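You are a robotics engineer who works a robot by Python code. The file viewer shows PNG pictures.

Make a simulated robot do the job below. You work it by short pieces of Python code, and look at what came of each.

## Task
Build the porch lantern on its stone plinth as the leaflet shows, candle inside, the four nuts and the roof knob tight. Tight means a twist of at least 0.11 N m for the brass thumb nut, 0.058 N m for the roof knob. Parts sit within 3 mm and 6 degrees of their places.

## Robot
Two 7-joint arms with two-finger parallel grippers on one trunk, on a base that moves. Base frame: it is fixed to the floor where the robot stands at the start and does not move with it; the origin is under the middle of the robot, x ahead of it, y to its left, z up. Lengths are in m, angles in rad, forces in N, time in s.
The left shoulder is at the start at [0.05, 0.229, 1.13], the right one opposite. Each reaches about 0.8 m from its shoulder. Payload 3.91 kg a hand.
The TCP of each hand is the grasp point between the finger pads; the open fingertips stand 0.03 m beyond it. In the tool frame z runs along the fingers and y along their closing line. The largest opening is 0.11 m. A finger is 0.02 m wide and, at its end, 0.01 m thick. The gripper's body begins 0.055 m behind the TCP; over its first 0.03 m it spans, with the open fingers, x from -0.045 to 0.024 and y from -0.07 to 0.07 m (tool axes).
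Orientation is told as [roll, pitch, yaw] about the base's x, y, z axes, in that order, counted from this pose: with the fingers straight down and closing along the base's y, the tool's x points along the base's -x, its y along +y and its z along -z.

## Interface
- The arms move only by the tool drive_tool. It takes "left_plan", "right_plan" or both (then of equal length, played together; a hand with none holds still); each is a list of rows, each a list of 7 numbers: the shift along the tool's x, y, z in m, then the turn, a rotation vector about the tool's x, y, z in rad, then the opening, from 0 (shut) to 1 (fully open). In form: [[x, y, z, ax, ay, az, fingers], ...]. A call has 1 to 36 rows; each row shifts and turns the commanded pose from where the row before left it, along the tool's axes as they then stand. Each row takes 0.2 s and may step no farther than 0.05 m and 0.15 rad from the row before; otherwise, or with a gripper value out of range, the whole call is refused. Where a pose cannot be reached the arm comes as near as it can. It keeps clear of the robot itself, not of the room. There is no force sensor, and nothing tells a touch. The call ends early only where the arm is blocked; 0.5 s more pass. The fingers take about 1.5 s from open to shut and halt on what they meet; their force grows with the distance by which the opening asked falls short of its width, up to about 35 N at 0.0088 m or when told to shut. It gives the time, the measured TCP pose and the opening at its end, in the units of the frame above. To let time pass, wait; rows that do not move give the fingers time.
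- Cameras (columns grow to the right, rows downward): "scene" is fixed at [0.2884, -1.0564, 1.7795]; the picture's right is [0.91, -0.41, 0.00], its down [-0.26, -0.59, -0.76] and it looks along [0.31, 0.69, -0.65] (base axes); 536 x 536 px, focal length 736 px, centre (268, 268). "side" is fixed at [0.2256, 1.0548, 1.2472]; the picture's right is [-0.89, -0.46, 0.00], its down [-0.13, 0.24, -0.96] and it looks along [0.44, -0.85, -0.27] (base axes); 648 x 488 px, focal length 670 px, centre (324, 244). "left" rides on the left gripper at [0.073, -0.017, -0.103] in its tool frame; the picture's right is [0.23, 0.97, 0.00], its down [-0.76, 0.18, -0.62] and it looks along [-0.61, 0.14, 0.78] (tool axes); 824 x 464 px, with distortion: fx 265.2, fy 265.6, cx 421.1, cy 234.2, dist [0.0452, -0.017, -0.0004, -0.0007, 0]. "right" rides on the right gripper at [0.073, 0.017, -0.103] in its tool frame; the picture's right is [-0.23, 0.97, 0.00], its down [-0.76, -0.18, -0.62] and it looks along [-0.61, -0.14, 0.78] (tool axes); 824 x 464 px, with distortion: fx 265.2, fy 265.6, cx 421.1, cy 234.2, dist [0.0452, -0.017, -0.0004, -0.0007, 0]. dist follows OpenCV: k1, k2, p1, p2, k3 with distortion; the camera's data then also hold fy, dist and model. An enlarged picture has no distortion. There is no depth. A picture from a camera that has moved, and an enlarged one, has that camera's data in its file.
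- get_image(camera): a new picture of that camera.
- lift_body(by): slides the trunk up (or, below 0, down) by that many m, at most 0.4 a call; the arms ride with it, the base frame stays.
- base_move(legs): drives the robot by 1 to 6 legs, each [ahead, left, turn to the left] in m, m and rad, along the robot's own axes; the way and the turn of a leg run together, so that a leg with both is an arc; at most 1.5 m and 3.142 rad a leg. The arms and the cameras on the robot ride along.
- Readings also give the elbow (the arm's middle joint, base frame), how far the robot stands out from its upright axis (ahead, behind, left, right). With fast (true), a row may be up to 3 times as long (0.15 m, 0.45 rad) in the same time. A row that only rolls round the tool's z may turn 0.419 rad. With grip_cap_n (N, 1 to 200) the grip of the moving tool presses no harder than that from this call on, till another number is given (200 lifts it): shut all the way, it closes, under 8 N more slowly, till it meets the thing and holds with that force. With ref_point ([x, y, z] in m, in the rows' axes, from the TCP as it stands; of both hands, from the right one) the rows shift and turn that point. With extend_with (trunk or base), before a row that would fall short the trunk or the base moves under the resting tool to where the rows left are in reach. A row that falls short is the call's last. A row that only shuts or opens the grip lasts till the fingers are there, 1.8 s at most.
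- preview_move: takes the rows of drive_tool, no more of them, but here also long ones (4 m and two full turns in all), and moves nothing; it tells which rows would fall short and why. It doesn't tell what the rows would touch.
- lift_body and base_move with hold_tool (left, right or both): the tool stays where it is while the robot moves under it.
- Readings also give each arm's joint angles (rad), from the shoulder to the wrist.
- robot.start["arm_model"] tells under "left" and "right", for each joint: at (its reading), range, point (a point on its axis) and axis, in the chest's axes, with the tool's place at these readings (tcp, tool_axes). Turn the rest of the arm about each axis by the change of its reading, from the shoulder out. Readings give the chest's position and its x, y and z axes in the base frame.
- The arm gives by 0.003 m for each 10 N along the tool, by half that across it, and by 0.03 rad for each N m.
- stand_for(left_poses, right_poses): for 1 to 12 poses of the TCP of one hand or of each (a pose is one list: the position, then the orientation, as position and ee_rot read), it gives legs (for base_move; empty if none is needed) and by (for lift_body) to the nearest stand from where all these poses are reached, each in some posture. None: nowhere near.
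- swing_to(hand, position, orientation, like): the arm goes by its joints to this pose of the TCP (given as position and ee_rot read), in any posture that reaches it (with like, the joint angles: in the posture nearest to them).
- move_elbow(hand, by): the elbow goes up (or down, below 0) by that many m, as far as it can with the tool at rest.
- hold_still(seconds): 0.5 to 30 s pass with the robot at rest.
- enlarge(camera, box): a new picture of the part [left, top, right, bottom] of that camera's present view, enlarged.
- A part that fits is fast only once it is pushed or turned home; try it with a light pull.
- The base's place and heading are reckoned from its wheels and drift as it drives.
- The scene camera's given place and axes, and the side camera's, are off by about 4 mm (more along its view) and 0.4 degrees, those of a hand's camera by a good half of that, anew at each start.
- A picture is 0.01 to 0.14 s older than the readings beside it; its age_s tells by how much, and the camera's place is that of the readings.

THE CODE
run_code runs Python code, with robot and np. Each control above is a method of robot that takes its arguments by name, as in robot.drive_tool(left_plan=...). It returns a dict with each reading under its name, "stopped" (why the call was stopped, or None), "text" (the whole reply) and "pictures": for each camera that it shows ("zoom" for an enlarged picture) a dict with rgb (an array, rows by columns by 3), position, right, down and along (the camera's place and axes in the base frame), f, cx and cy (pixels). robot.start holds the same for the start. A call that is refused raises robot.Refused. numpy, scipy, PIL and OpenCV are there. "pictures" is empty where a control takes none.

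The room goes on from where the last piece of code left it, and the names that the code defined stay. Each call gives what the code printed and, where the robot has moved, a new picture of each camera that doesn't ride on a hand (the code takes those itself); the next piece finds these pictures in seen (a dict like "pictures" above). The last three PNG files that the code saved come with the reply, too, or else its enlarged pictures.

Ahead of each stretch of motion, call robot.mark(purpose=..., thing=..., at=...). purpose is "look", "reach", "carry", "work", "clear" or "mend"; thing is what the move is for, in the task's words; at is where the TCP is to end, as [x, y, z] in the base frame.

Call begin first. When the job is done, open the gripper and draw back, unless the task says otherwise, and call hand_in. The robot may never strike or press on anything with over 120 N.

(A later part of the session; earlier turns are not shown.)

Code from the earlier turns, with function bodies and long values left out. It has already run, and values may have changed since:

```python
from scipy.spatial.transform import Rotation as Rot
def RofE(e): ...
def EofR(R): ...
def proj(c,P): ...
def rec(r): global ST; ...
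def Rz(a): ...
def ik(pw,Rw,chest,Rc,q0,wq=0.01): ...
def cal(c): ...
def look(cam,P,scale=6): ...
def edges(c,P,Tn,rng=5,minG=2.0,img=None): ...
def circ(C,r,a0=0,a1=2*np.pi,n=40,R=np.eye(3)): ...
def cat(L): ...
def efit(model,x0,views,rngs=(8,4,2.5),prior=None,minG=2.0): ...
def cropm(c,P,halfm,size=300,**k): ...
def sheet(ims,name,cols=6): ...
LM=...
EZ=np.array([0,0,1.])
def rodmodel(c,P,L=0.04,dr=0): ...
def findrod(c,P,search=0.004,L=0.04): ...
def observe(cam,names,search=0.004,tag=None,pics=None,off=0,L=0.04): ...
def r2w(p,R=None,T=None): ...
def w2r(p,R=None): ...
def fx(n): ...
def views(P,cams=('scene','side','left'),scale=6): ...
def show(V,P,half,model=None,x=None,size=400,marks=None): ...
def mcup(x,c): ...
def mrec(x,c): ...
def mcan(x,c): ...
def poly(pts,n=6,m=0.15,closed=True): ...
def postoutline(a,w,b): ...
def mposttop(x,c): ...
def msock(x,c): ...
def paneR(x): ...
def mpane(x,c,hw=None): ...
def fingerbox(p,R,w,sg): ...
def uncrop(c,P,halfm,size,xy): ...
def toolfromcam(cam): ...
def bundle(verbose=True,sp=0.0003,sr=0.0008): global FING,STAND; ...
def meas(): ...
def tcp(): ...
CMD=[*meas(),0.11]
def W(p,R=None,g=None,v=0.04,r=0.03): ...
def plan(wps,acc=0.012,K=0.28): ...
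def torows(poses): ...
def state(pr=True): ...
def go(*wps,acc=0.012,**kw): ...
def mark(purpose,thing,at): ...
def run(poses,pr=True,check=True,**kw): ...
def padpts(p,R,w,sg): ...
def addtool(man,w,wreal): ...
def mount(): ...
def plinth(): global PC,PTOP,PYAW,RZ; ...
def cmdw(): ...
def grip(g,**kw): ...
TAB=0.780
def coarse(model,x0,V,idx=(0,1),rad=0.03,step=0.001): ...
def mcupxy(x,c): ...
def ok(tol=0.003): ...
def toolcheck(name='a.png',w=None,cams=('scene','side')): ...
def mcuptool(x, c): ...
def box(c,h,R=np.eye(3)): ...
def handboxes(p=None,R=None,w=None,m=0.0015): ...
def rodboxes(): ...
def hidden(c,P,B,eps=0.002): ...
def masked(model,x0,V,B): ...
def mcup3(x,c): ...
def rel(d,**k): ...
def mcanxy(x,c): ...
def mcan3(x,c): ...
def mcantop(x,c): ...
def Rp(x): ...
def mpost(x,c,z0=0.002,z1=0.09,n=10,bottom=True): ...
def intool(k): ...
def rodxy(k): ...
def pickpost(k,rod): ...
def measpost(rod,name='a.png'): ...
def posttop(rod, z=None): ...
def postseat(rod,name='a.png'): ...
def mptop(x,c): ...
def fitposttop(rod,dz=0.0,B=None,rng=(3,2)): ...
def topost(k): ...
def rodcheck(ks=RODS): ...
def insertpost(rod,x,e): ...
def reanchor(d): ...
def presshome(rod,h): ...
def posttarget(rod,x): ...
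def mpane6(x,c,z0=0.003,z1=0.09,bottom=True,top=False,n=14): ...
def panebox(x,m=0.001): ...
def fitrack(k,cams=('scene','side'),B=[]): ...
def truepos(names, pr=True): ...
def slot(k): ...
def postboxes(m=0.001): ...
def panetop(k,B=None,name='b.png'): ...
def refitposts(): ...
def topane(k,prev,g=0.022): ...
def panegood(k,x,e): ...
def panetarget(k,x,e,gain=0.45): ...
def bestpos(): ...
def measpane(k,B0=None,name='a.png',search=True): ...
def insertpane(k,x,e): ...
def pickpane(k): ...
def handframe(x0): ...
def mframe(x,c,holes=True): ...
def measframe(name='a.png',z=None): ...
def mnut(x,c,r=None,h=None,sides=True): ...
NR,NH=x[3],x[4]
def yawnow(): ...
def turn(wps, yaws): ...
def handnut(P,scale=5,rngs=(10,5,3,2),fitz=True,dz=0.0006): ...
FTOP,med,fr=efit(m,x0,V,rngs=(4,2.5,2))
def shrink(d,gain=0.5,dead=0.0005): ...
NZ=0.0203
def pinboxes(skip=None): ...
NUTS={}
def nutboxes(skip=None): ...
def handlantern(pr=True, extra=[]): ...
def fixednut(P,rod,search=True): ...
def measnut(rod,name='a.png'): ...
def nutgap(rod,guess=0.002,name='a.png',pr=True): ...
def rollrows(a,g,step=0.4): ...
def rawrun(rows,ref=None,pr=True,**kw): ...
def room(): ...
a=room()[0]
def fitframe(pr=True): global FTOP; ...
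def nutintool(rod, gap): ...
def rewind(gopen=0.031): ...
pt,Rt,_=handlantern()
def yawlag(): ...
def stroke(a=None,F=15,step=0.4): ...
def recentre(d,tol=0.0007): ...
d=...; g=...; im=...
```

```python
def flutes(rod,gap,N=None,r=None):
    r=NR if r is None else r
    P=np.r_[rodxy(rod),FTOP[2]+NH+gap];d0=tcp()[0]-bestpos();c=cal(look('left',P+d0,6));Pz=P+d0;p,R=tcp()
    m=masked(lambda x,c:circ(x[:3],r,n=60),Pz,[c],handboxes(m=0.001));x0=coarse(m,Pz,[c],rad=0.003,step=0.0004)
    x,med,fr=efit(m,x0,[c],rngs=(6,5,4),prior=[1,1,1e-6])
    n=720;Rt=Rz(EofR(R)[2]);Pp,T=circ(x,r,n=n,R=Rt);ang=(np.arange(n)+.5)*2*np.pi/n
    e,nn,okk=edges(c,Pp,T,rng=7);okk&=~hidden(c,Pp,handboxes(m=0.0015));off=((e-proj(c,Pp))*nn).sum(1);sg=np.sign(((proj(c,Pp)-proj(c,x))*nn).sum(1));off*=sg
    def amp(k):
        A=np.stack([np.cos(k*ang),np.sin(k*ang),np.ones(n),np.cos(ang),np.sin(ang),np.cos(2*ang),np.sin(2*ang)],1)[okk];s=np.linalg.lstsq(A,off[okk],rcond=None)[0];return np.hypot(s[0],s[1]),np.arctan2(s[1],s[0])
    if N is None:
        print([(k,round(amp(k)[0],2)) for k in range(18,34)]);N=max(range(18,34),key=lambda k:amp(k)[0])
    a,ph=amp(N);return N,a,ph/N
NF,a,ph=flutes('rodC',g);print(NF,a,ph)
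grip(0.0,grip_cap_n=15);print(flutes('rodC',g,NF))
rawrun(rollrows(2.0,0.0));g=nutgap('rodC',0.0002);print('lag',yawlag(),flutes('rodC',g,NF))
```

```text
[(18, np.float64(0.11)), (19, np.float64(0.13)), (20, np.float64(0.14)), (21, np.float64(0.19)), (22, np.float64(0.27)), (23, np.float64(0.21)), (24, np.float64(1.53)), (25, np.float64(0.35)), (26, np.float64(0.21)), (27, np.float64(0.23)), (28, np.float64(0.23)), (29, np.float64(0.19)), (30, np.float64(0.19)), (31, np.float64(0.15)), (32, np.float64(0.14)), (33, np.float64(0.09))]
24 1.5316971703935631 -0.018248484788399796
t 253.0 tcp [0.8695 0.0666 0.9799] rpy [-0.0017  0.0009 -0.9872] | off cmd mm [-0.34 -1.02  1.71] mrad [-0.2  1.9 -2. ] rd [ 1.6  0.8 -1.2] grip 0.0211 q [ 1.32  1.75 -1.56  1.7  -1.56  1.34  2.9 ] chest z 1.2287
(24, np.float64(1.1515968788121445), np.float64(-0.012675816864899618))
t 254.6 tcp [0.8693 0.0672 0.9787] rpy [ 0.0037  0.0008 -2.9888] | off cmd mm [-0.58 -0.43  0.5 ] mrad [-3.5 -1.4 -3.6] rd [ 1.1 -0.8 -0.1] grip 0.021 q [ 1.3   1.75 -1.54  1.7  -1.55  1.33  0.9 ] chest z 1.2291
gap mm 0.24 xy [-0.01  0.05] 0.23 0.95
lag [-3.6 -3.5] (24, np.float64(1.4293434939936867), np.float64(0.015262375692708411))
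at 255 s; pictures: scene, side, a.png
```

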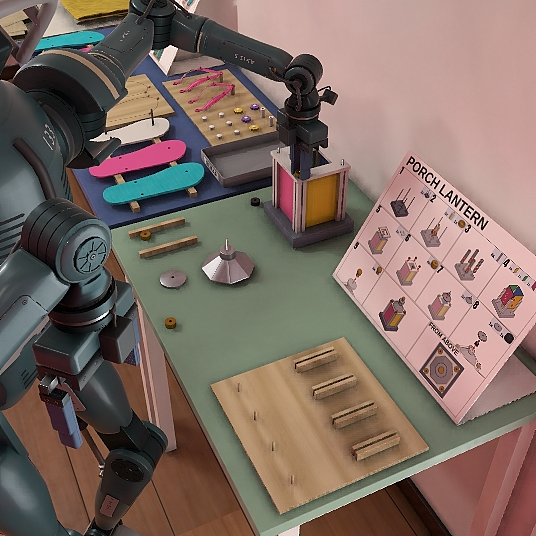

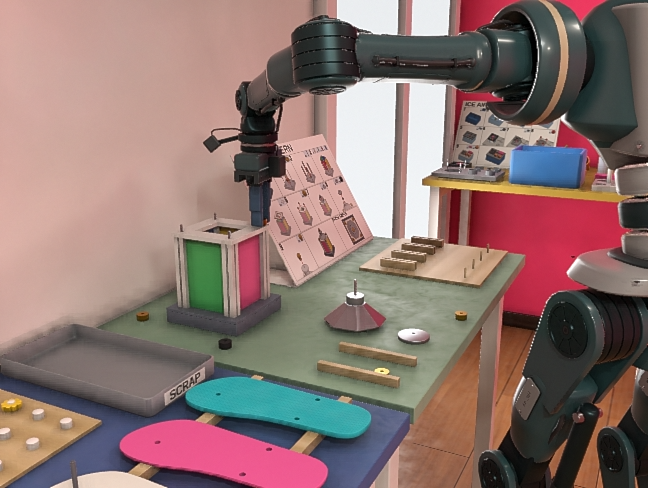

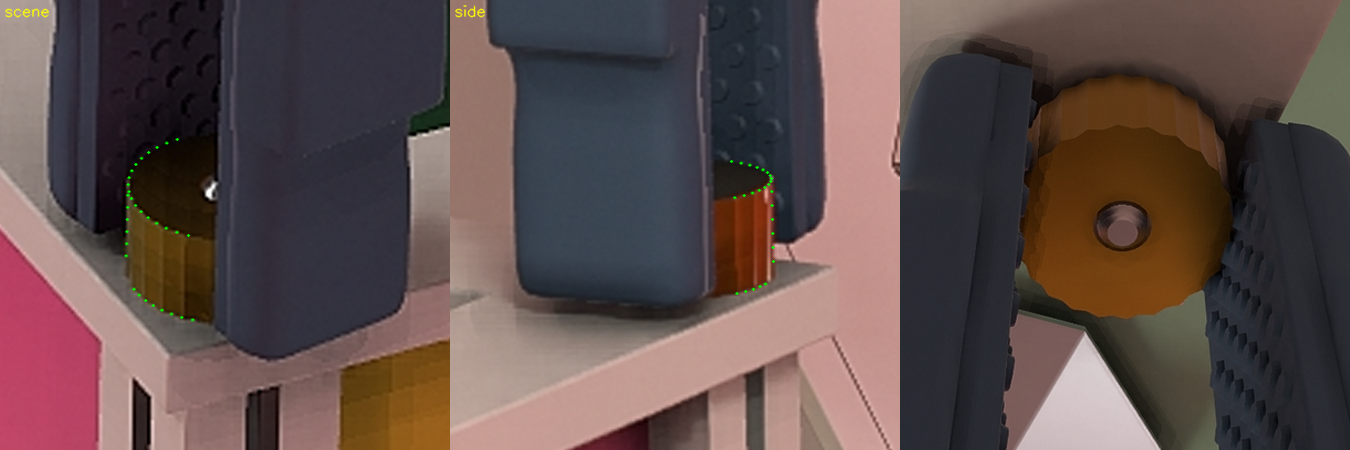

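```python
PER=2*np.pi/24
def wrap(a): return (a+PER/2)%PER-PER/2
ph=flutes('rodC',g,NF)[2]
for i in range(4):
    rawrun(rollrows(0.654,0.0,0.25));g=nutgap('rodC',0.0001);p2=flutes('rodC',g,NF)[2];s=wrap(p2-ph);ph=p2;print('lag',yawlag(),'slip',round(s,3))
    if abs(s)>0.04 or yawlag().mean()>4: break
```

```text
t 255.9 tcp [0.869  0.0673 0.9792] rpy [ 0.0052 -0.002   2.6383] | off cmd mm [-0.82 -0.28  1.04] mrad [-3.6  4.2 -5.7] rd [ 0.5  0.5 -0.1] grip 0.0201 q [ 1.27  1.75 -1.51  1.7  -1.54  1.33  0.24] chest z 1.2291
gap mm 0.18 xy [-0.08  0.04] 0.11 0.94
lag [-5.7 -3.7] slip -0.027
t 257.1 tcp [0.8701 0.0689 0.9779] rpy [0.0033 0.0027 1.9926] | off cmd mm [ 0.27  1.29 -0.23] mrad [-3.8  1.9  2.6] rd [ 0.2 -0.9  1.6] grip 0.0201 q [ 1.29  1.76 -1.53  1.7  -1.55  1.33 -0.41] chest z 1.2284
gap mm 0.11 xy [-0.01  0.03] 0.15 0.95
lag [2.6 2.3] slip 0.034
t 258.2 tcp [0.8721 0.0686 0.9799] rpy [-0.0021  0.003   1.3349] | off cmd mm [2.31 0.99 1.75] mrad [-3.4 -1.3 -1.1] rd [-2.1 -1.1  0. ] grip 0.0212 q [ 1.26  1.76 -1.5   1.7  -1.54  1.32 -1.06] chest z 1.2284
gap mm 0.15 xy [-0.1  -0.03] 0.18 0.97
lag [-1.1 -1.7] slip 0.013
t 259.8 tcp [0.8705 0.0677 0.9794] rpy [-0.0007  0.0031  0.6795] | off cmd mm [0.62 0.03 1.27] mrad [-2.5  2.  -2.5] rd [-0.5 -0.5  0.8] grip 0.0212 q [ 1.34  1.75 -1.57  1.7  -1.56  1.34 -1.72] chest z 1.2308
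gap mm 0.15 xy [-0.09 -0.04] 0.18 0.96
lag [-2.5 -3.7] slip 0.122
at 260 s; pictures: scene, side, a.png
```

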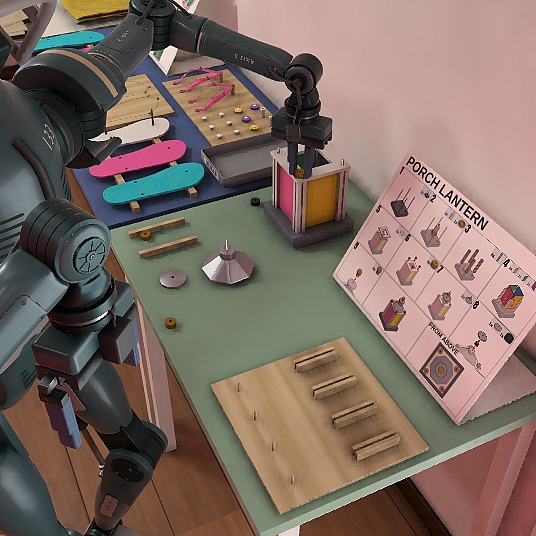

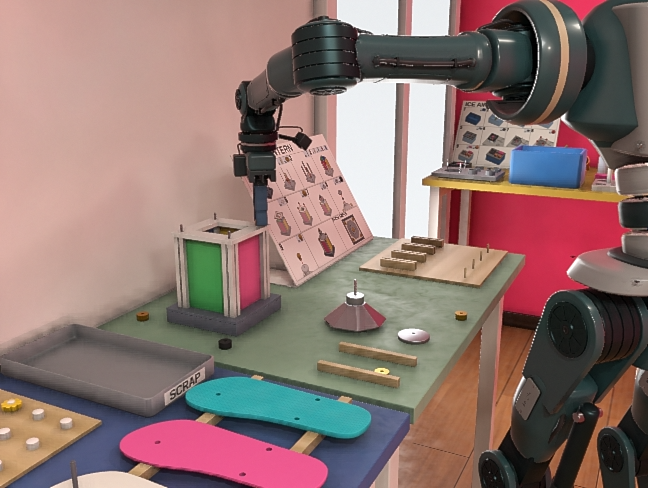

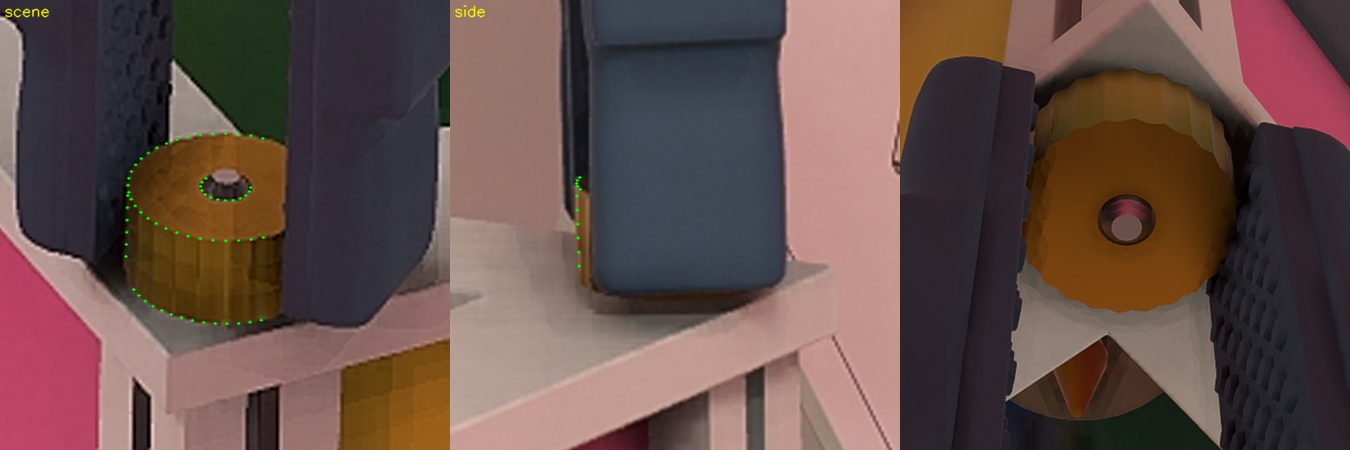

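```python
def worldphase(rod,g): return wrap(flutes(rod,g,NF)[2]+EofR(tcp()[1])[2])
w0=worldphase('rodC',g)
rawrun([[0,0,0,0,0,0,0]]+rollrows(0.65,0.0,0.2),grip_cap_n=26);g=nutgap('rodC',0.0001);w1=worldphase('rodC',g);print('lag',yawlag(),'nut turned (cw, mod 15 deg)',round(wrap(w0-w1),3))
rodcheck(['rodA','rodB','rodD'])
```

```text
t 261.3 tcp [0.8714 0.0675 0.9796] rpy [-0.0017  0.0005  0.0391] | off cmd mm [ 1.56 -0.1   1.45] mrad [-1.7  0.4  7.1] rd [-1.4 -0.4  0.1] grip 0.0206 q [ 1.3   1.75 -1.54  1.7  -1.55  1.33 -2.36] chest z 1.2308
gap mm 0.14 xy [-0.01  0.06] 0.18 0.94
lag [7.1 7.3] nut turned (cw, mod 15 deg) 0.113
rod tips moved by {'rodA': array([ 0.1 ,  0.01, -0.07]), 'rodB': array([ 0.28, -0.42, -0.3 ]), 'rodD': array([ 0.  , -0.09, -0.06])}
at 261 s; pictures: scene, side, a.png
```

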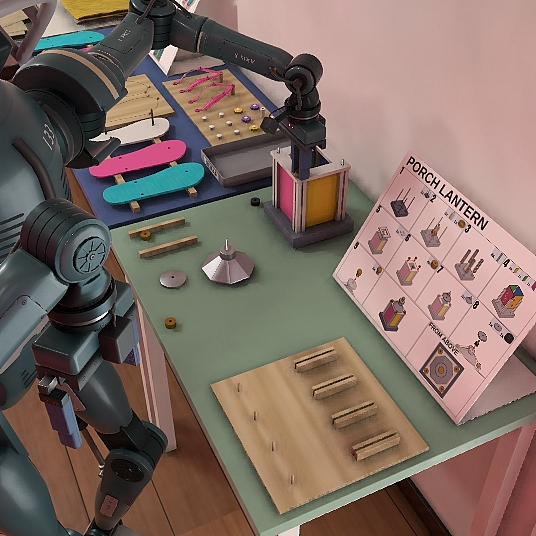

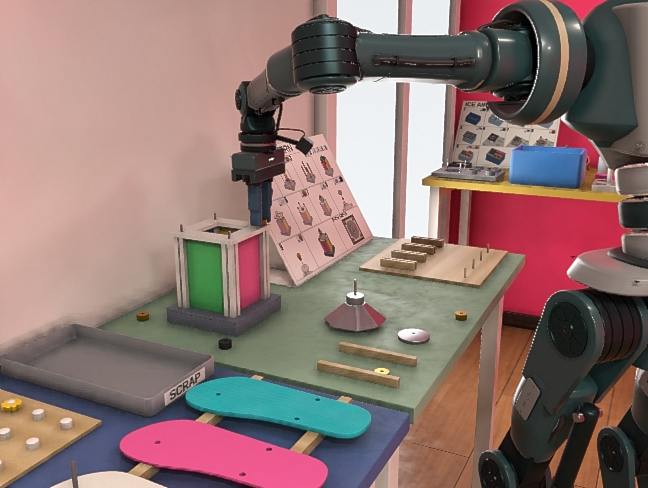

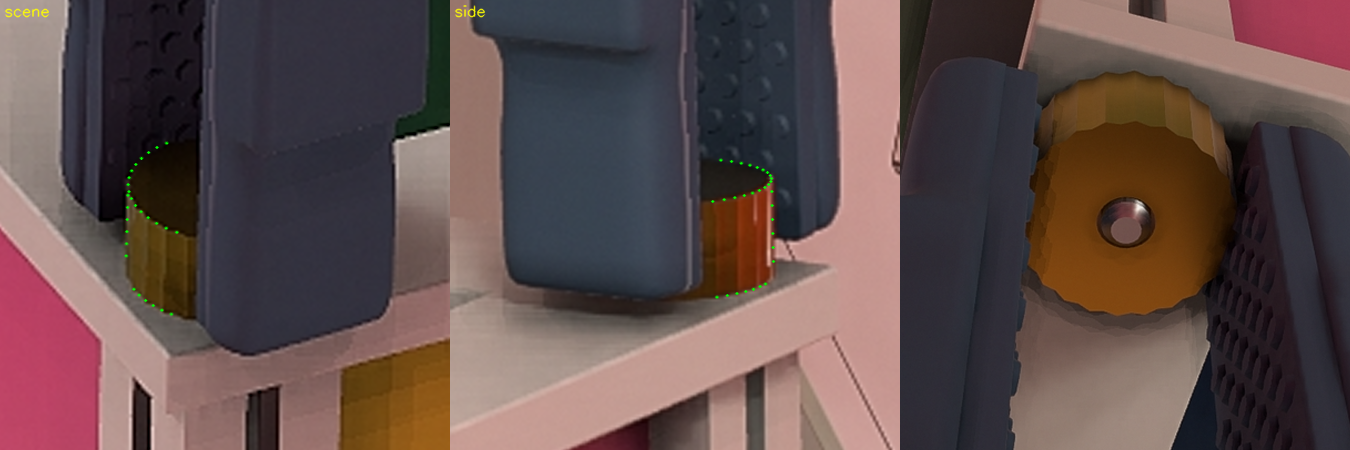

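```python
rawrun(rollrows(0.11,0.0,0.06));g=nutgap('rodC',0.0001);w2=worldphase('rodC',g);print('lag',yawlag(),'nut turned',round(wrap(w1-w2),3))
```

```text
t 262.2 tcp [0.8714 0.0669 0.9803] rpy [-0.0032 -0.0033 -0.0728] | off cmd mm [ 1.59 -0.74  2.11] mrad [-3.5 -3.1  5.2] rd [-1.9  0.3 -0.5] grip 0.021 q [ 1.29  1.75 -1.53  1.7  -1.55  1.32 -2.47] chest z 1.2308
gap mm 0.16 xy [-0.03  0.13] 0.24 0.97
lag [5.2 6.3] nut turned 0.011
at 262 s; pictures: scene, side, a.png
```

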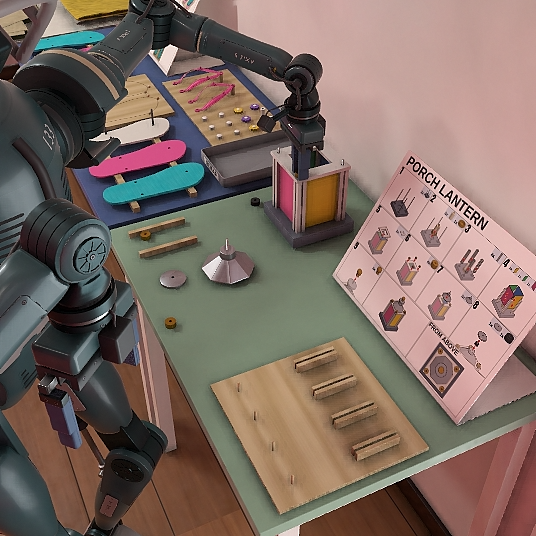

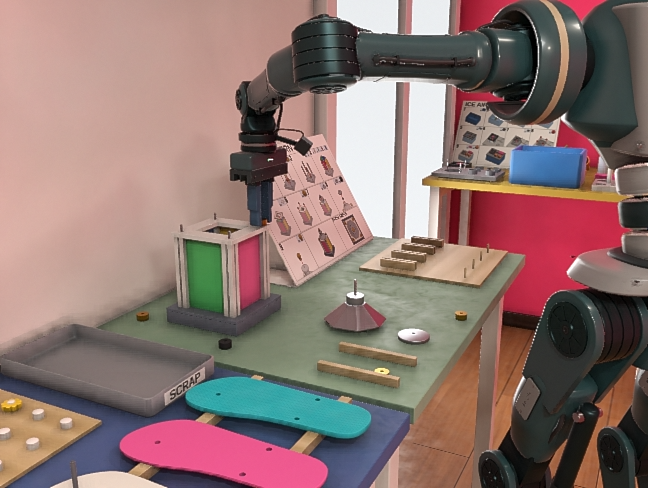

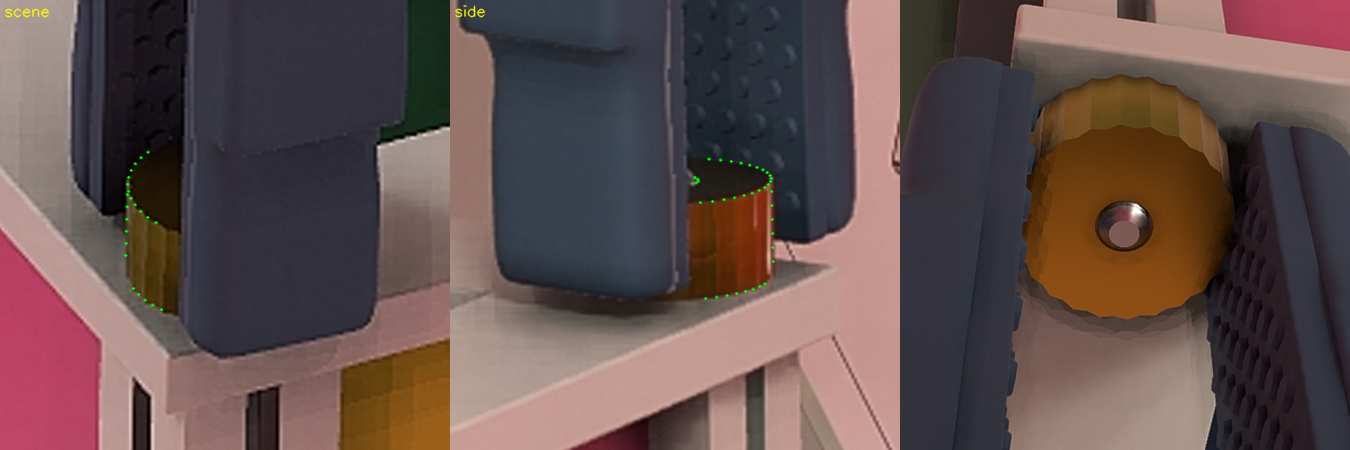

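```python
def prev(wps,**k):
    poses=plan(wps);rows=torows(poses)
    if len(rows)>36:
        idx=np.linspace(0,len(poses)-1,36).round().astype(int);rows=torows([poses[i] for i in idx])
    return len(poses),robot.preview_move(left_plan=rows)['text']
def chestw():
    return r2w(ST['chest position'],np.array(ST['chest axes']).T)
def simulate(wps,q=None,chest=None,pr=4):
    c,Rc_=chestw() if chest is None else chest;q=ST['left_joint angles'] if q is None else q;poses=plan(wps)
    for i,(p,R,g_) in enumerate(poses):
        q,e,er,pts=ik(p,R,c,Rc_,q,wq=0.05)
        if i%pr==0 or i==len(poses)-1: print(i,p.round(3),q.round(2),round(e*1000,1),round(er,3),'elbow',pts[3].round(2))
    return q
p0=cmdw()[0];N=LM['nut2']
wp2=[W([p0[0],p0[1],1.02],r=0.02),W([0.72,-0.07,0.96],1.2,r=0.06),W([N[0]+0.03,N[1],0.86],2.3,r=0.03),W([N[0],N[1],N[2]+0.05],2.4,r=0.01),W([N[0],N[1],N[2]+0.0205],v=0.02)]
print(prev(wp2));simulate(wp2)
N=LM['nut1']
wp1=[W([p0[0],p0[1],1.02],r=0.02),W([0.72,0.17,0.98],0.8,r=0.06),W([N[0]+0.02,N[1],0.89],1.5,r=0.03),W([N[0],N[1],N[2]+0.05],1.59,r=0.01),W([N[0],N[1],N[2]+0.0205],v=0.02)]
print(prev(wp1));simulate(wp1)
print(chestw()[0]+chestw()[1]@[0.05,0.229,0])
```

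```text
(26, 'every row is in reach')
0 [0.87  0.068 0.984] [ 1.3   1.76 -1.53  1.71 -1.55  1.34 -2.47] 0.0 0.0 elbow [0.64 0.25 1.24]
4 [0.835 0.036 1.006] [ 1.32  1.78 -1.48  1.88 -1.57  1.41 -2.02] 0.0 0.0 elbow [0.64 0.26 1.24]
8 [ 0.779 -0.016  0.984] [ 1.29  1.73 -1.52  2.1  -1.65  1.35 -1.26] 0.0 0.0 elbow [0.65 0.25 1.24]
12 [ 0.722 -0.064  0.959] [ 1.25  1.61 -1.57  2.26 -1.77  1.32 -0.49] 0.0 0.0 elbow [0.67 0.22 1.23]
16 [ 0.654 -0.069  0.918] [ 1.14  1.54 -1.68  2.42 -2.    1.23  0.27] 0.0 0.0 elbow [0.69 0.21 1.22]
20 [ 0.585 -0.069  0.875] [ 0.95  1.39 -1.78  2.48 -2.32  1.2   1.05] 3.7 0.006 elbow [0.7  0.18 1.18]
24 [ 0.532 -0.068  0.817] [ 0.73  1.18 -1.84  2.42 -2.63  1.22  1.55] 0.0 0.0 elbow [0.71 0.14 1.13]
25 [ 0.532 -0.068  0.812] [ 0.72  1.17 -1.84  2.4  -2.64  1.21  1.56] 0.0 0.0 elbow [0.71 0.14 1.12]
(21, 'every row is in reach')
0 [0.87  0.068 0.984] [ 1.3   1.76 -1.53  1.71 -1.55  1.34 -2.47] 0.0 0.0 elbow [0.64 0.25 1.24]
4 [0.824 0.099 1.008] [ 1.32  1.95 -1.51  1.9  -1.54  1.37 -2.2 ] 0.0 0.0 elbow [0.59 0.28 1.26]
8 [0.748 0.151 0.987] [ 1.3   2.23 -1.65  2.11 -1.58  1.24 -1.83] 0.0 0.0 elbow [0.51 0.31 1.28]
12 [0.669 0.186 0.945] [ 1.31  2.46 -1.9   2.25 -1.73  1.07 -1.47] 0.0 0.0 elbow [0.44 0.32 1.28]
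16 [0.59  0.211 0.886] [ 1.23  2.54 -2.23  2.28 -1.98  0.75 -1.02] 0.0 0.0 elbow [0.42 0.31 1.3 ]
20 [0.569 0.212 0.812] [ 1.5   2.53 -2.54  2.14 -2.22  0.73 -0.87] 0.0 0.0 elbow [0.41 0.32 1.23]
[0.4465 0.0118 1.2309]
at 262 s; pictures: scene, side
```

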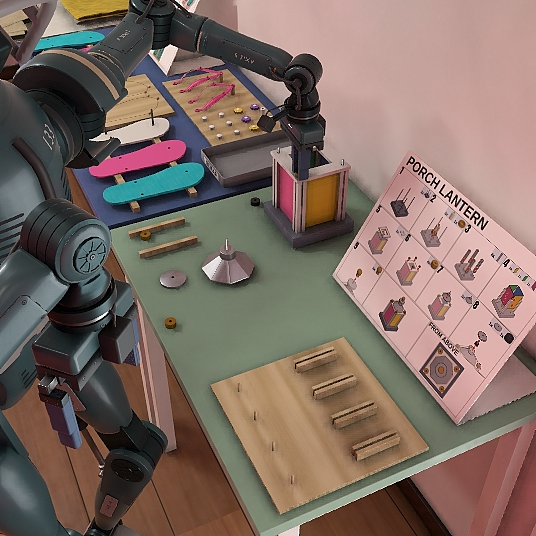

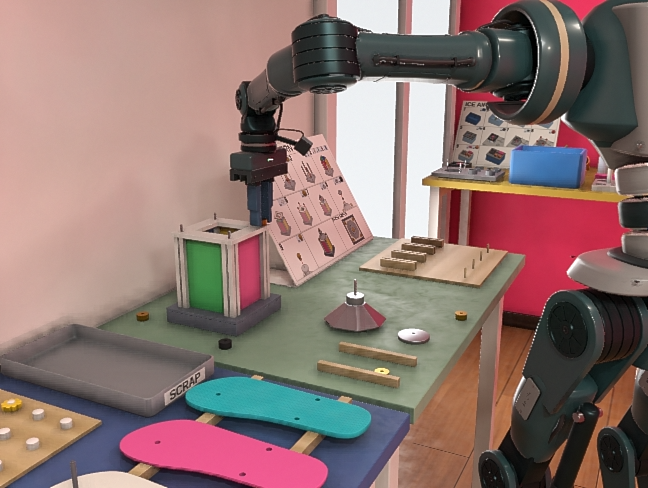

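```python
def leave(thing,g=0.036):
    p0=cmdw()[0];mark('clear',thing,[p0[0],p0[1],p0[2]+0.04]);grip(g);return p0
p0=leave('brass thumb nut');N=LM['nut2'];mark('reach','brass thumb nut',[N[0],N[1],TAB+0.0315])
go(W([p0[0],p0[1],1.02],r=0.02),W([0.8,0.0,1.0],0.5,g=0.042,r=0.03),W([0.7,-0.075,0.93],1.3,r=0.06),W([N[0]+0.04,N[1],0.848],2.2,r=0.03),W([N[0],N[1],N[2]+0.046],2.4,r=0.008),W([N[0],N[1],N[2]+0.035],v=0.012));ok(0.006)
def tablenut(N):
    d0=tcp()[0]-bestpos();c=cal(look('left',N+d0,5));Pz=N+d0
    m=masked(lambda x,c:cat([circ(x[:3],NR,n=60),circ(x[:3],0.00277,n=30)]),Pz,[c],handboxes(m=0.001));x0=coarse(m,Pz,[c],rad=0.004,step=0.0004)
    x,med,fr=efit(m,x0,[c],rngs=(5,4,3),prior=[1,1,1e-6]);p,R=tcp();d=x-p
    print('nut from tool',(d*1000).round(2),'in tool',(R.T@d*1000).round(2),round(med,2),round(fr,2));sheet([cropm(c,x,0.025,450,pts=m(x,c)[0],label='left')],'a.png')
    return d,fr
d,fr=tablenut(N)
print('first nut');nutgap('rodC',0.0001,name='b.png')
```

```text
t 262.8 tcp [0.8716 0.0674 0.9781] rpy [-0.0019 -0.0009 -0.0831] | off cmd mm [ 1.8  -0.17 -0.05] mrad [-2.  -0.7 -5.1] rd [-1.5  0.8  1.1] grip 0.0359 q [ 1.29  1.75 -1.53  1.7  -1.55  1.32 -2.48] chest z 1.2308
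t 268.2 tcp [ 0.53   -0.0665  0.8267] rpy [0.     0.0018 2.3973] | off cmd mm [-1.66  1.78  0.65] mrad [-1.2 -1.3 -2.7] rd [ 0.9 -1.   0.4] grip 0.0409 q [ 0.78  1.2  -1.88  2.45 -2.62  1.23  1.56] chest z 1.231
nut from tool [  1.35  -1.02 -35.42] in tool [ 1.62 -0.16 35.43] 0.78 0.72
first nut
gap mm 0.09 xy [-0.01  0.02] 0.18 0.93
at 268 s; pictures: scene, side, a.png, b.png
```

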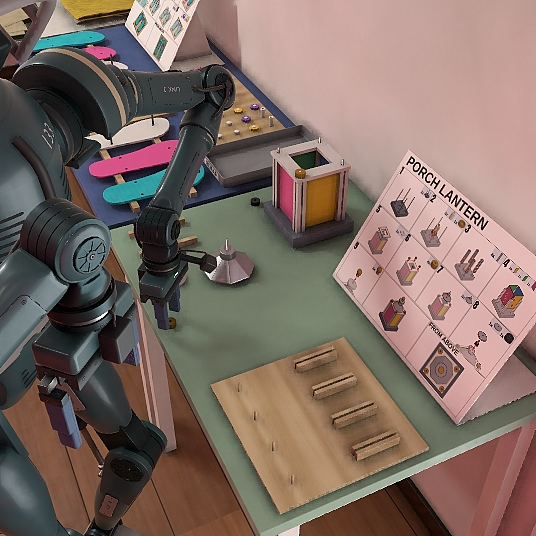

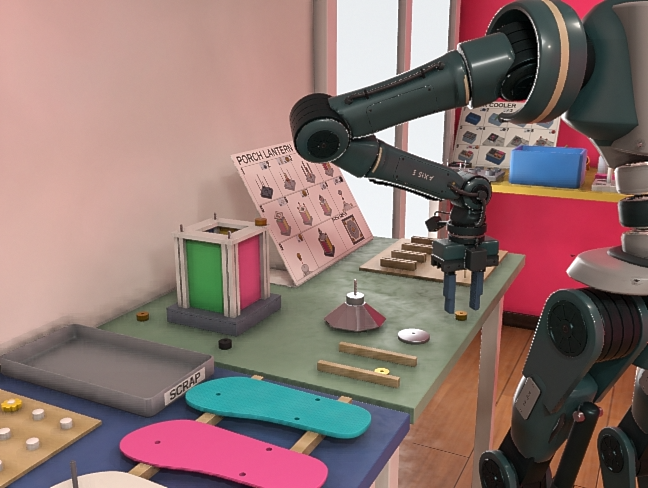

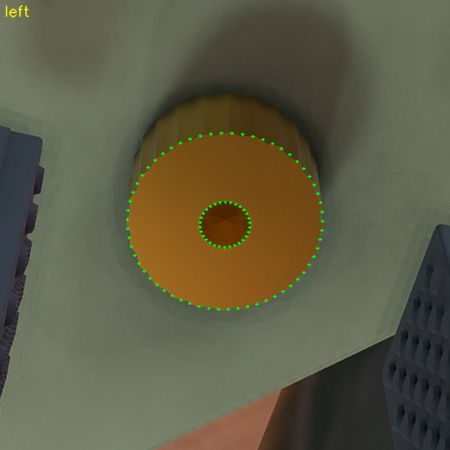

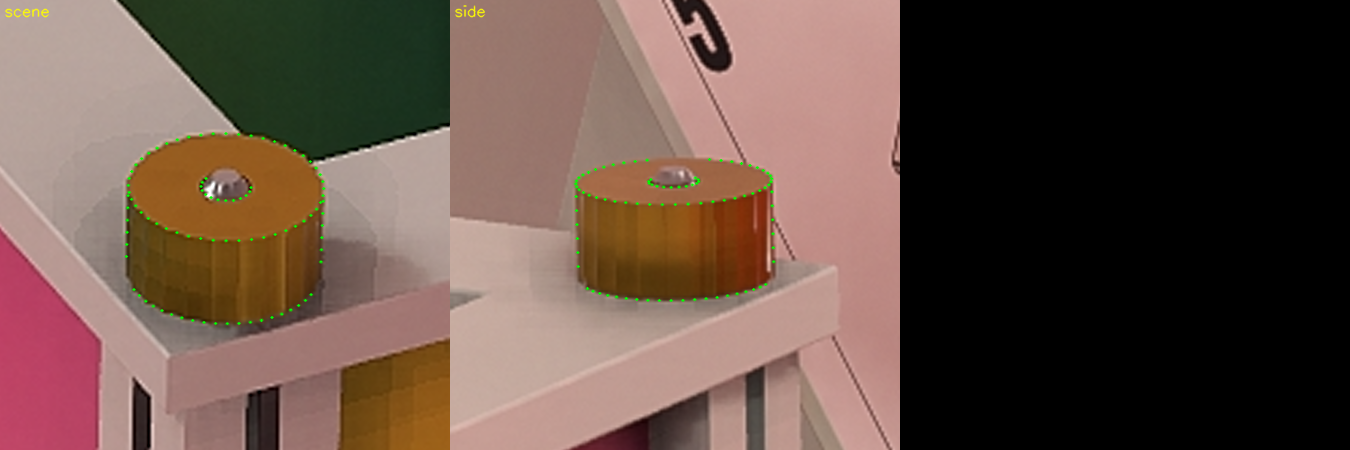

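```python
def gripnut(N,d):
    go(rel(np.r_[shrink(d[:2]),d[2]+0.0205],v=0.008));ok(0.006)
    d,fr=tablenut(N);assert np.linalg.norm(d[:2])<0.002 and fr>0.5
    grip(0.0,grip_cap_n=15);assert 0.019<ST['left_grip_width']<0.024
    return -d[2]
def fixednut(P,rod):
    V=views(P-EZ*0.005,('scene','side'));m=masked(mnut,P,V,handboxes(*cmdw(),m=0.0015)+nutboxes());best=None
    for dz in(-0.001,0,0.001):
        x0=coarse(m,P+EZ*dz,V,rad=0.002,step=0.0005);x,med,fr=efit(m,x0,V,rngs=(3,2));s=fr-0.2*med
        if best is None or s>best[0]: best=(s,x,fr)
    _,x,fr=best
    return x,fr,show(V,P-EZ*0.005,0.025,m,x,450,marks=circ(np.r_[rodxy(rod),RZ],0.0015,n=10)[0])
def measnut(rod,name='a.png'):
    p,R=tcp();P=bestpos()-EZ*NZ;d0=p-bestpos();c=cal(look('left',P+d0,5))
    m=masked(lambda x,c:cat([circ(x[:3],NR,n=60),circ(x[:3],0.00277,n=30)]),P+d0,[c],handboxes(m=0.001));x0=coarse(m,P+d0,[c],rad=0.003,step=0.0004)
    y,med,fr=efit(m,x0,[c],rngs=(5,4,3),prior=[1,1,1e-6]);d=y-p;im=cropm(c,y,0.022,450,pts=m(y,c)[0],label='left')
    tip=np.r_[rodxy(rod),RZ];x,fr2,ims=fixednut(bestpos()+d,rod)
    print('nut in tool',(R.T@d*1000).round(2),'| bottom-tip by readings',((bestpos()+d-EZ*NH-tip)*1000).round(2),'by fixed',((x-EZ*NH-tip)*1000).round(2),round(fr2,2))
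    sheet(ims+[im],name);return x-EZ*NH-tip,R.T@d,fr2
NZ=gripnut(N,d);pg=cmdw()[0]
T=np.r_[rodxy('rodD'),RZ+0.004+0.011+NZ];mark('carry','brass thumb nut',T-EZ*0.013)
go(W(pg+EZ*0.03,r=0.015,v=0.015),W([0.59,-0.07,0.855],2.6,r=0.03),W([0.72,-0.06,0.95],3.2,r=0.06),W([0.83,0.02,T[2]+0.035],4.0,r=0.05),W(T+EZ*0.022,4.9,r=0.02),W(T,v=0.01))
e,din,fr=measnut('rodD')
```

```text
t 269.1 tcp [ 0.5303 -0.0661  0.8124] rpy [-0.0021  0.0018  2.399 ] | off cmd mm [-2.32  2.85  1.34] mrad [ 0.3 -2.7 -1. ] rd [ 2.8 -1.2  0.3] grip 0.0409 q [ 0.79  1.17 -1.92  2.4  -2.65  1.19  1.58] chest z 1.2333
nut from tool [ -0.27  -0.38 -20.83] in tool [ 0.02  0.51 20.83] 0.75 0.71
t 270.7 tcp [ 0.5313 -0.066   0.8108] rpy [-0.0014  0.0011  2.3982] | off cmd mm [-1.28  2.96 -0.3 ] mrad [ 0.3 -1.8 -1.8] rd [ 2.2 -1.8  2.1] grip 0.0207 q [ 0.79  1.17 -1.92  2.4  -2.64  1.19  1.57] chest z 1.2333
t 276.6 tcp [0.97   0.0676 0.9968] rpy [-0.0007  0.0052 -1.3874] | off cmd mm [ 0.01 -1.28  1.63] mrad [ 5.   1.6 -4.3] rd [ 0.7  1.  -2. ] grip 0.0207 q [ 1.19  1.48 -1.3   1.17 -1.56  1.46  2.24] chest z 1.235
nut in tool [-0.45 -0.28 20.83] | bottom-tip by readings [-0.04 -0.79  4.41] by fixed [ 0.28 -0.71  4.53] 0.98
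at 277 s; pictures: scene, side, a.png
```

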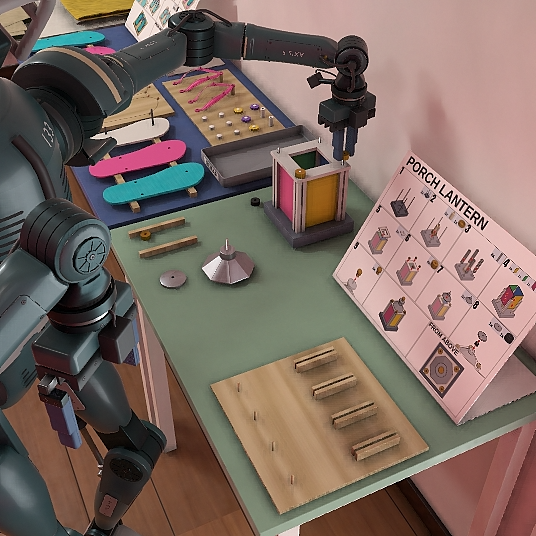

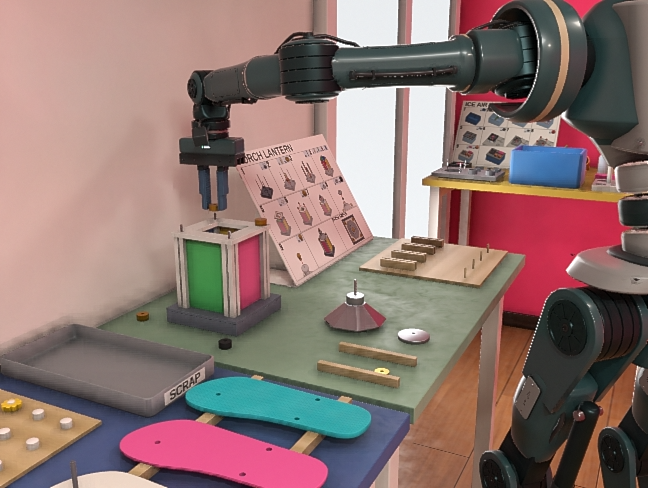

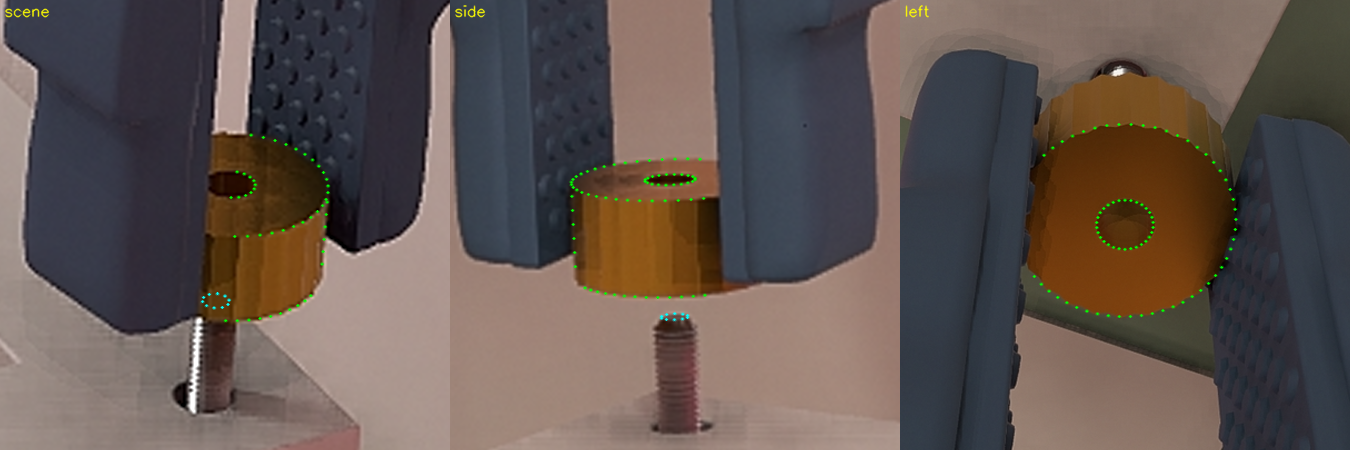

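```python
def seatnut(rod,e,din):
    for it in range(2):
        if np.linalg.norm(e[:2])<0.001: break
        go(rel(np.r_[-shrink(e[:2]),-max(e[2]-0.002,0)],v=0.003),acc=0.003);e,din,fr=measnut(rod)
    assert np.linalg.norm(e[:2])<0.0011
    go(rel(np.r_[-shrink(e[:2]),-e[2]-0.0035],v=0.003),acc=0.003)
    g=nutgap(rod,0.0089,name='b.png');assert g<0.0105
    go(rel([0,0,-(g-0.00335)-0.0022],v=0.003),acc=0.003)
    g=nutgap(rod,0.0033,name='b.png');assert 0.0025<g<0.004
    NUTS[rod]=1;mark('work','brass thumb nut',cmdw()[0]);a=room()[0]
    rawrun(rollrows(a,0.0),ref=[din[0]*0.8,0,0.025]);g1=nutgap(rod,g-0.0007);assert g-g1>0.0003
    return g1,a
def screwnut(rod,g,tot):
    while True:
        rewind();g=nutgap(rod,g,name='b.png');d,im=nutintool(rod,g);print('nut from tool',(d*1000).round(2),'tips over frame',round((bestpos()[2]-0.03-FTOP[2])*1000,1));assert np.linalg.norm(d[:2])<0.0025;recentre(d)
        if tot+room()[0]>27.3: break
        a=room()[0];stroke(a);tot+=a;g1=nutgap(rod,max(g-0.0007,0.0001));print('total',tot,'lag',yawlag());g=g1
    a=min(max(27.2-tot,(g-0.0001)/0.0008*2*np.pi+1.8),room()[0]-0.15);stroke(a,26,0.3);g=nutgap(rod,0.0001);w1=worldphase(rod,g);print('last',a,'lag',yawlag())
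    rawrun(rollrows(0.11,0.0,0.06));w2=worldphase(rod,g);t=wrap(w1-w2);print('lag',yawlag(),'nut turned',round(t,3));return g,t
g,tot=seatnut('rodD',e,din)
```

```text
t 277.7 tcp [0.9715 0.0674 0.9887] rpy [-0.0009  0.0031 -1.3879] | off cmd mm [ 1.73 -1.82  1.61] mrad [ 2.9  1.4 -4.7] rd [-2.   1.6  0.8] grip 0.0207 q [ 1.18  1.47 -1.31  1.17 -1.56  1.44  2.24] chest z 1.2349
gap mm 9.39 xy [-0.12 -0.45] 0.15 0.98
t 278.7 tcp [0.9708 0.0669 0.9819] rpy [ 0.0022  0.0039 -1.3883] | off cmd mm [ 0.98 -2.36  3.04] mrad [ 4.2 -1.4 -5.1] rd [-0.   1.9  0.9] grip 0.0207 q [ 1.16  1.47 -1.32  1.16 -1.55  1.41  2.24] chest z 1.2325
gap mm 3.29 xy [ 0.04 -0.06] 0.18 0.94
t 281.9 tcp [0.9705 0.0679 0.9801] rpy [-0.0008 -0.001  -0.2458] | off cmd mm [ 0.96 -1.07  1.27] mrad [-1.  -0.8 -4.8] rd [-1.7  0.4  0.2] grip 0.0199 q [ 1.1   1.47 -1.26  1.17 -1.55  1.41 -2.9 ] chest z 1.2359
gap mm 2.66 xy [ 0.04 -0.02] 0.24 0.96
at 282 s; pictures: scene, side, b.png, a.png
```

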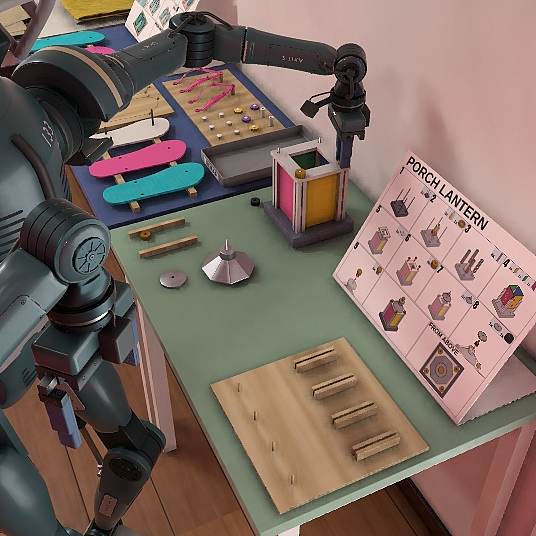

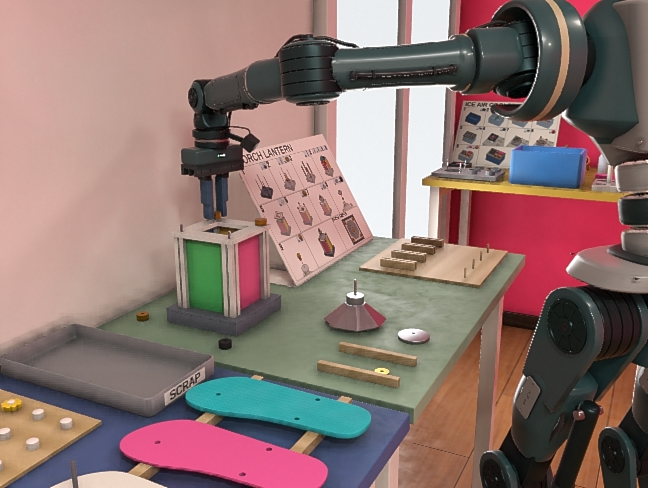

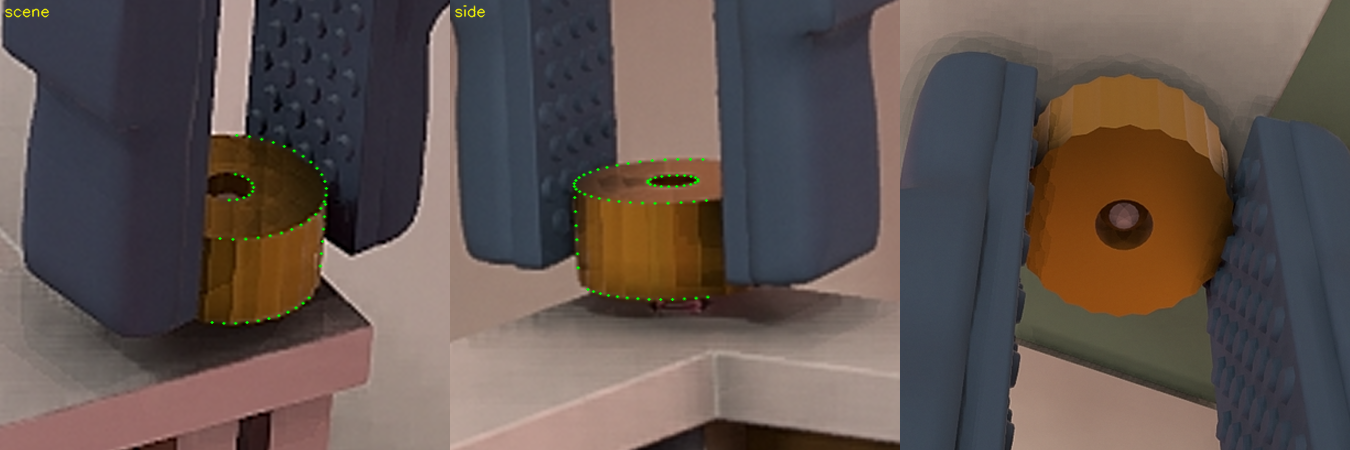

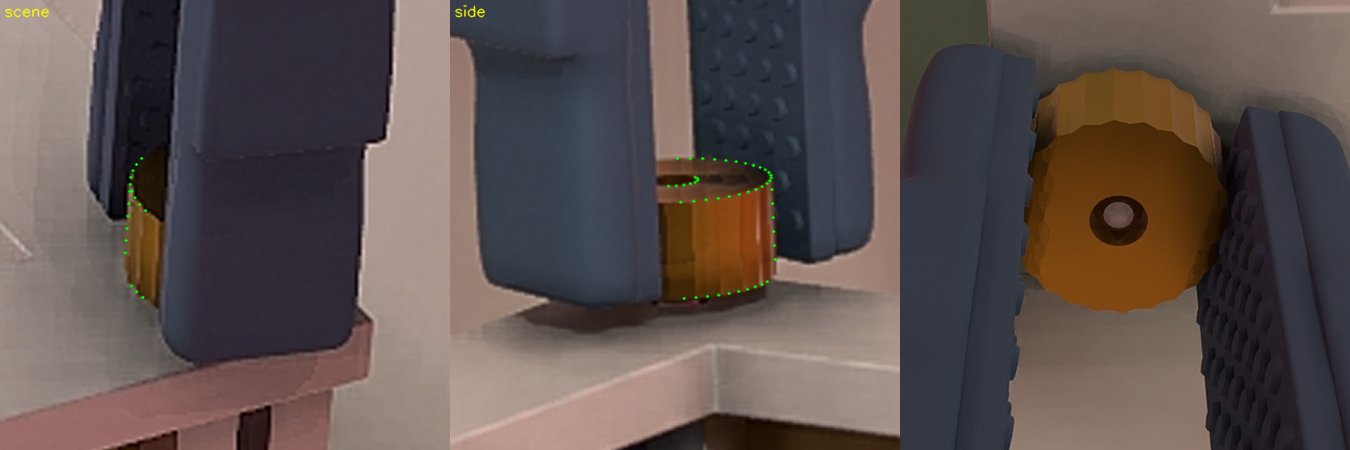

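```python
g,t=screwnut('rodD',g,tot)
```

```text
t 285.9 tcp [0.969  0.0674 0.9783] rpy [-0.0026 -0.0006 -0.7254] | off cmd mm [-0.52 -1.61 -0.6 ] mrad [-2.3  1.2 -0.2] rd [1.1 1.6 0.9] grip 0.0308 q [ 1.04  1.47 -1.2   1.16 -1.56  1.41  2.9 ] chest z 1.237
gap mm 2.63 xy [ 0.06 -0.1 ] 0.14 0.98
nut from tool [  0.48  -0.35 -18.46] tips over frame 2.0
t 290.3 tcp [0.9723 0.0675 0.9784] rpy [ 0.0005 -0.0035 -0.2447] | off cmd mm [ 2.82 -1.47 -0.43] mrad [-0.4 -3.5 -0.7] rd [-0.3  0.9 -1.1] grip 0.02 q [ 0.98  1.46 -1.13  1.16 -1.57  1.41 -2.9 ] chest z 1.238
gap mm 1.98 xy [ 0.06 -0.06] 0.34 0.9
total 10.943 lag [-0.7 -1.7]
t 294.3 tcp [0.9702 0.0674 0.98  ] rpy [-0.0018 -0.003  -0.7263] | off cmd mm [ 0.69 -1.61  1.09] mrad [-3.4 -1.   1.8] rd [-0.6  1.4 -0.4] grip 0.0306 q [ 0.96  1.46 -1.1   1.16 -1.57  1.42  2.9 ] chest z 1.2384
gap mm 1.93 xy [ 0.05 -0.09] 0.18 0.94
nut from tool [  0.02  -0.31 -19.67] tips over frame 2.5
t 298.8 tcp [0.9712 0.0676 0.9794] rpy [-0.0024  0.0014 -0.2516] | off cmd mm [ 1.66 -1.35  0.56] mrad [-2.   2.  -5.6] rd [-0.4  0.4  0.2] grip 0.0196 q [ 0.93  1.46 -1.07  1.16 -1.58  1.42 -2.91] chest z 1.2385
gap mm 1.28 xy [ 0.08 -0.05] 0.22 0.97
total 16.744 lag [-5.6 -5.7]
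t 302.8 tcp [0.9702 0.0669 0.979 ] rpy [-0.0032  0.0029 -0.7196] | off cmd mm [ 0.65 -2.08  0.13] mrad [-0.5  4.3  1.6] rd [0.1 1.1 1.1] grip 0.0308 q [ 0.94  1.46 -1.08  1.16 -1.58  1.42  2.91] chest z 1.238
gap mm 1.22 xy [ 0.08 -0.1 ] 0.15 0.95
nut from tool [  0.54  -0.2  -20.3 ] tips over frame 2.4
t 307.3 tcp [0.9706 0.0678 0.9796] rpy [-0.0043  0.0005 -0.2513] | off cmd mm [ 1.12 -1.21  0.7 ] mrad [-4.   1.5 -7.3] rd [0.1 0.2 0.1] grip 0.0209 q [ 0.84  1.45 -0.96  1.16 -1.6   1.43 -2.91] chest z 1.238
gap mm 0.51 xy [0.07 0.03] 0.25 0.93
total 22.55 lag [-7.3 -9.7]
t 311.4 tcp [0.9703 0.0681 0.9798] rpy [-0.0008  0.0028 -0.7215] | off cmd mm [ 0.78 -0.91  0.98] mrad [ 1.3  2.6 -2.3] rd [-0.3 -0.3 -0.6] grip 0.0312 q [ 0.79  1.44 -0.91  1.16 -1.61  1.44  2.91] chest z 1.2405
gap mm 0.49 xy [ 0.06 -0.08] 0.16 0.96
nut from tool [ -0.26   0.05 -21.01] tips over frame 2.4
t 316.4 tcp [0.9705 0.0683 0.9806] rpy [ 0.0013 -0.0017  0.7164] | off cmd mm [ 0.96 -0.68  1.76] mrad [ 2.1 -0.5 -6.1] rd [-0.3 -0.5 -2.4] grip 0.0197 q [ 0.75  1.44 -0.85  1.16 -1.62  1.44 -1.94] chest z 1.2405
gap mm 0.07 xy [ 0.16 -0.13] 0.18 0.9
last 4.84151989149433 lag [-6.1 -7.2]
t 317.3 tcp [0.9711 0.0685 0.9801] rpy [ 0.0022 -0.0033  0.6168] | off cmd mm [ 1.57 -0.52  1.19] mrad [ 3.7 -1.4  4.4] rd [-0.8 -0.4 -1.8] grip 0.02 q [ 0.75  1.44 -0.85  1.16 -1.62  1.44 -2.04] chest z 1.2405
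lag [4.4 3.8] nut turned 0.005
at 317 s; pictures: scene, side, b.png, a.png
```

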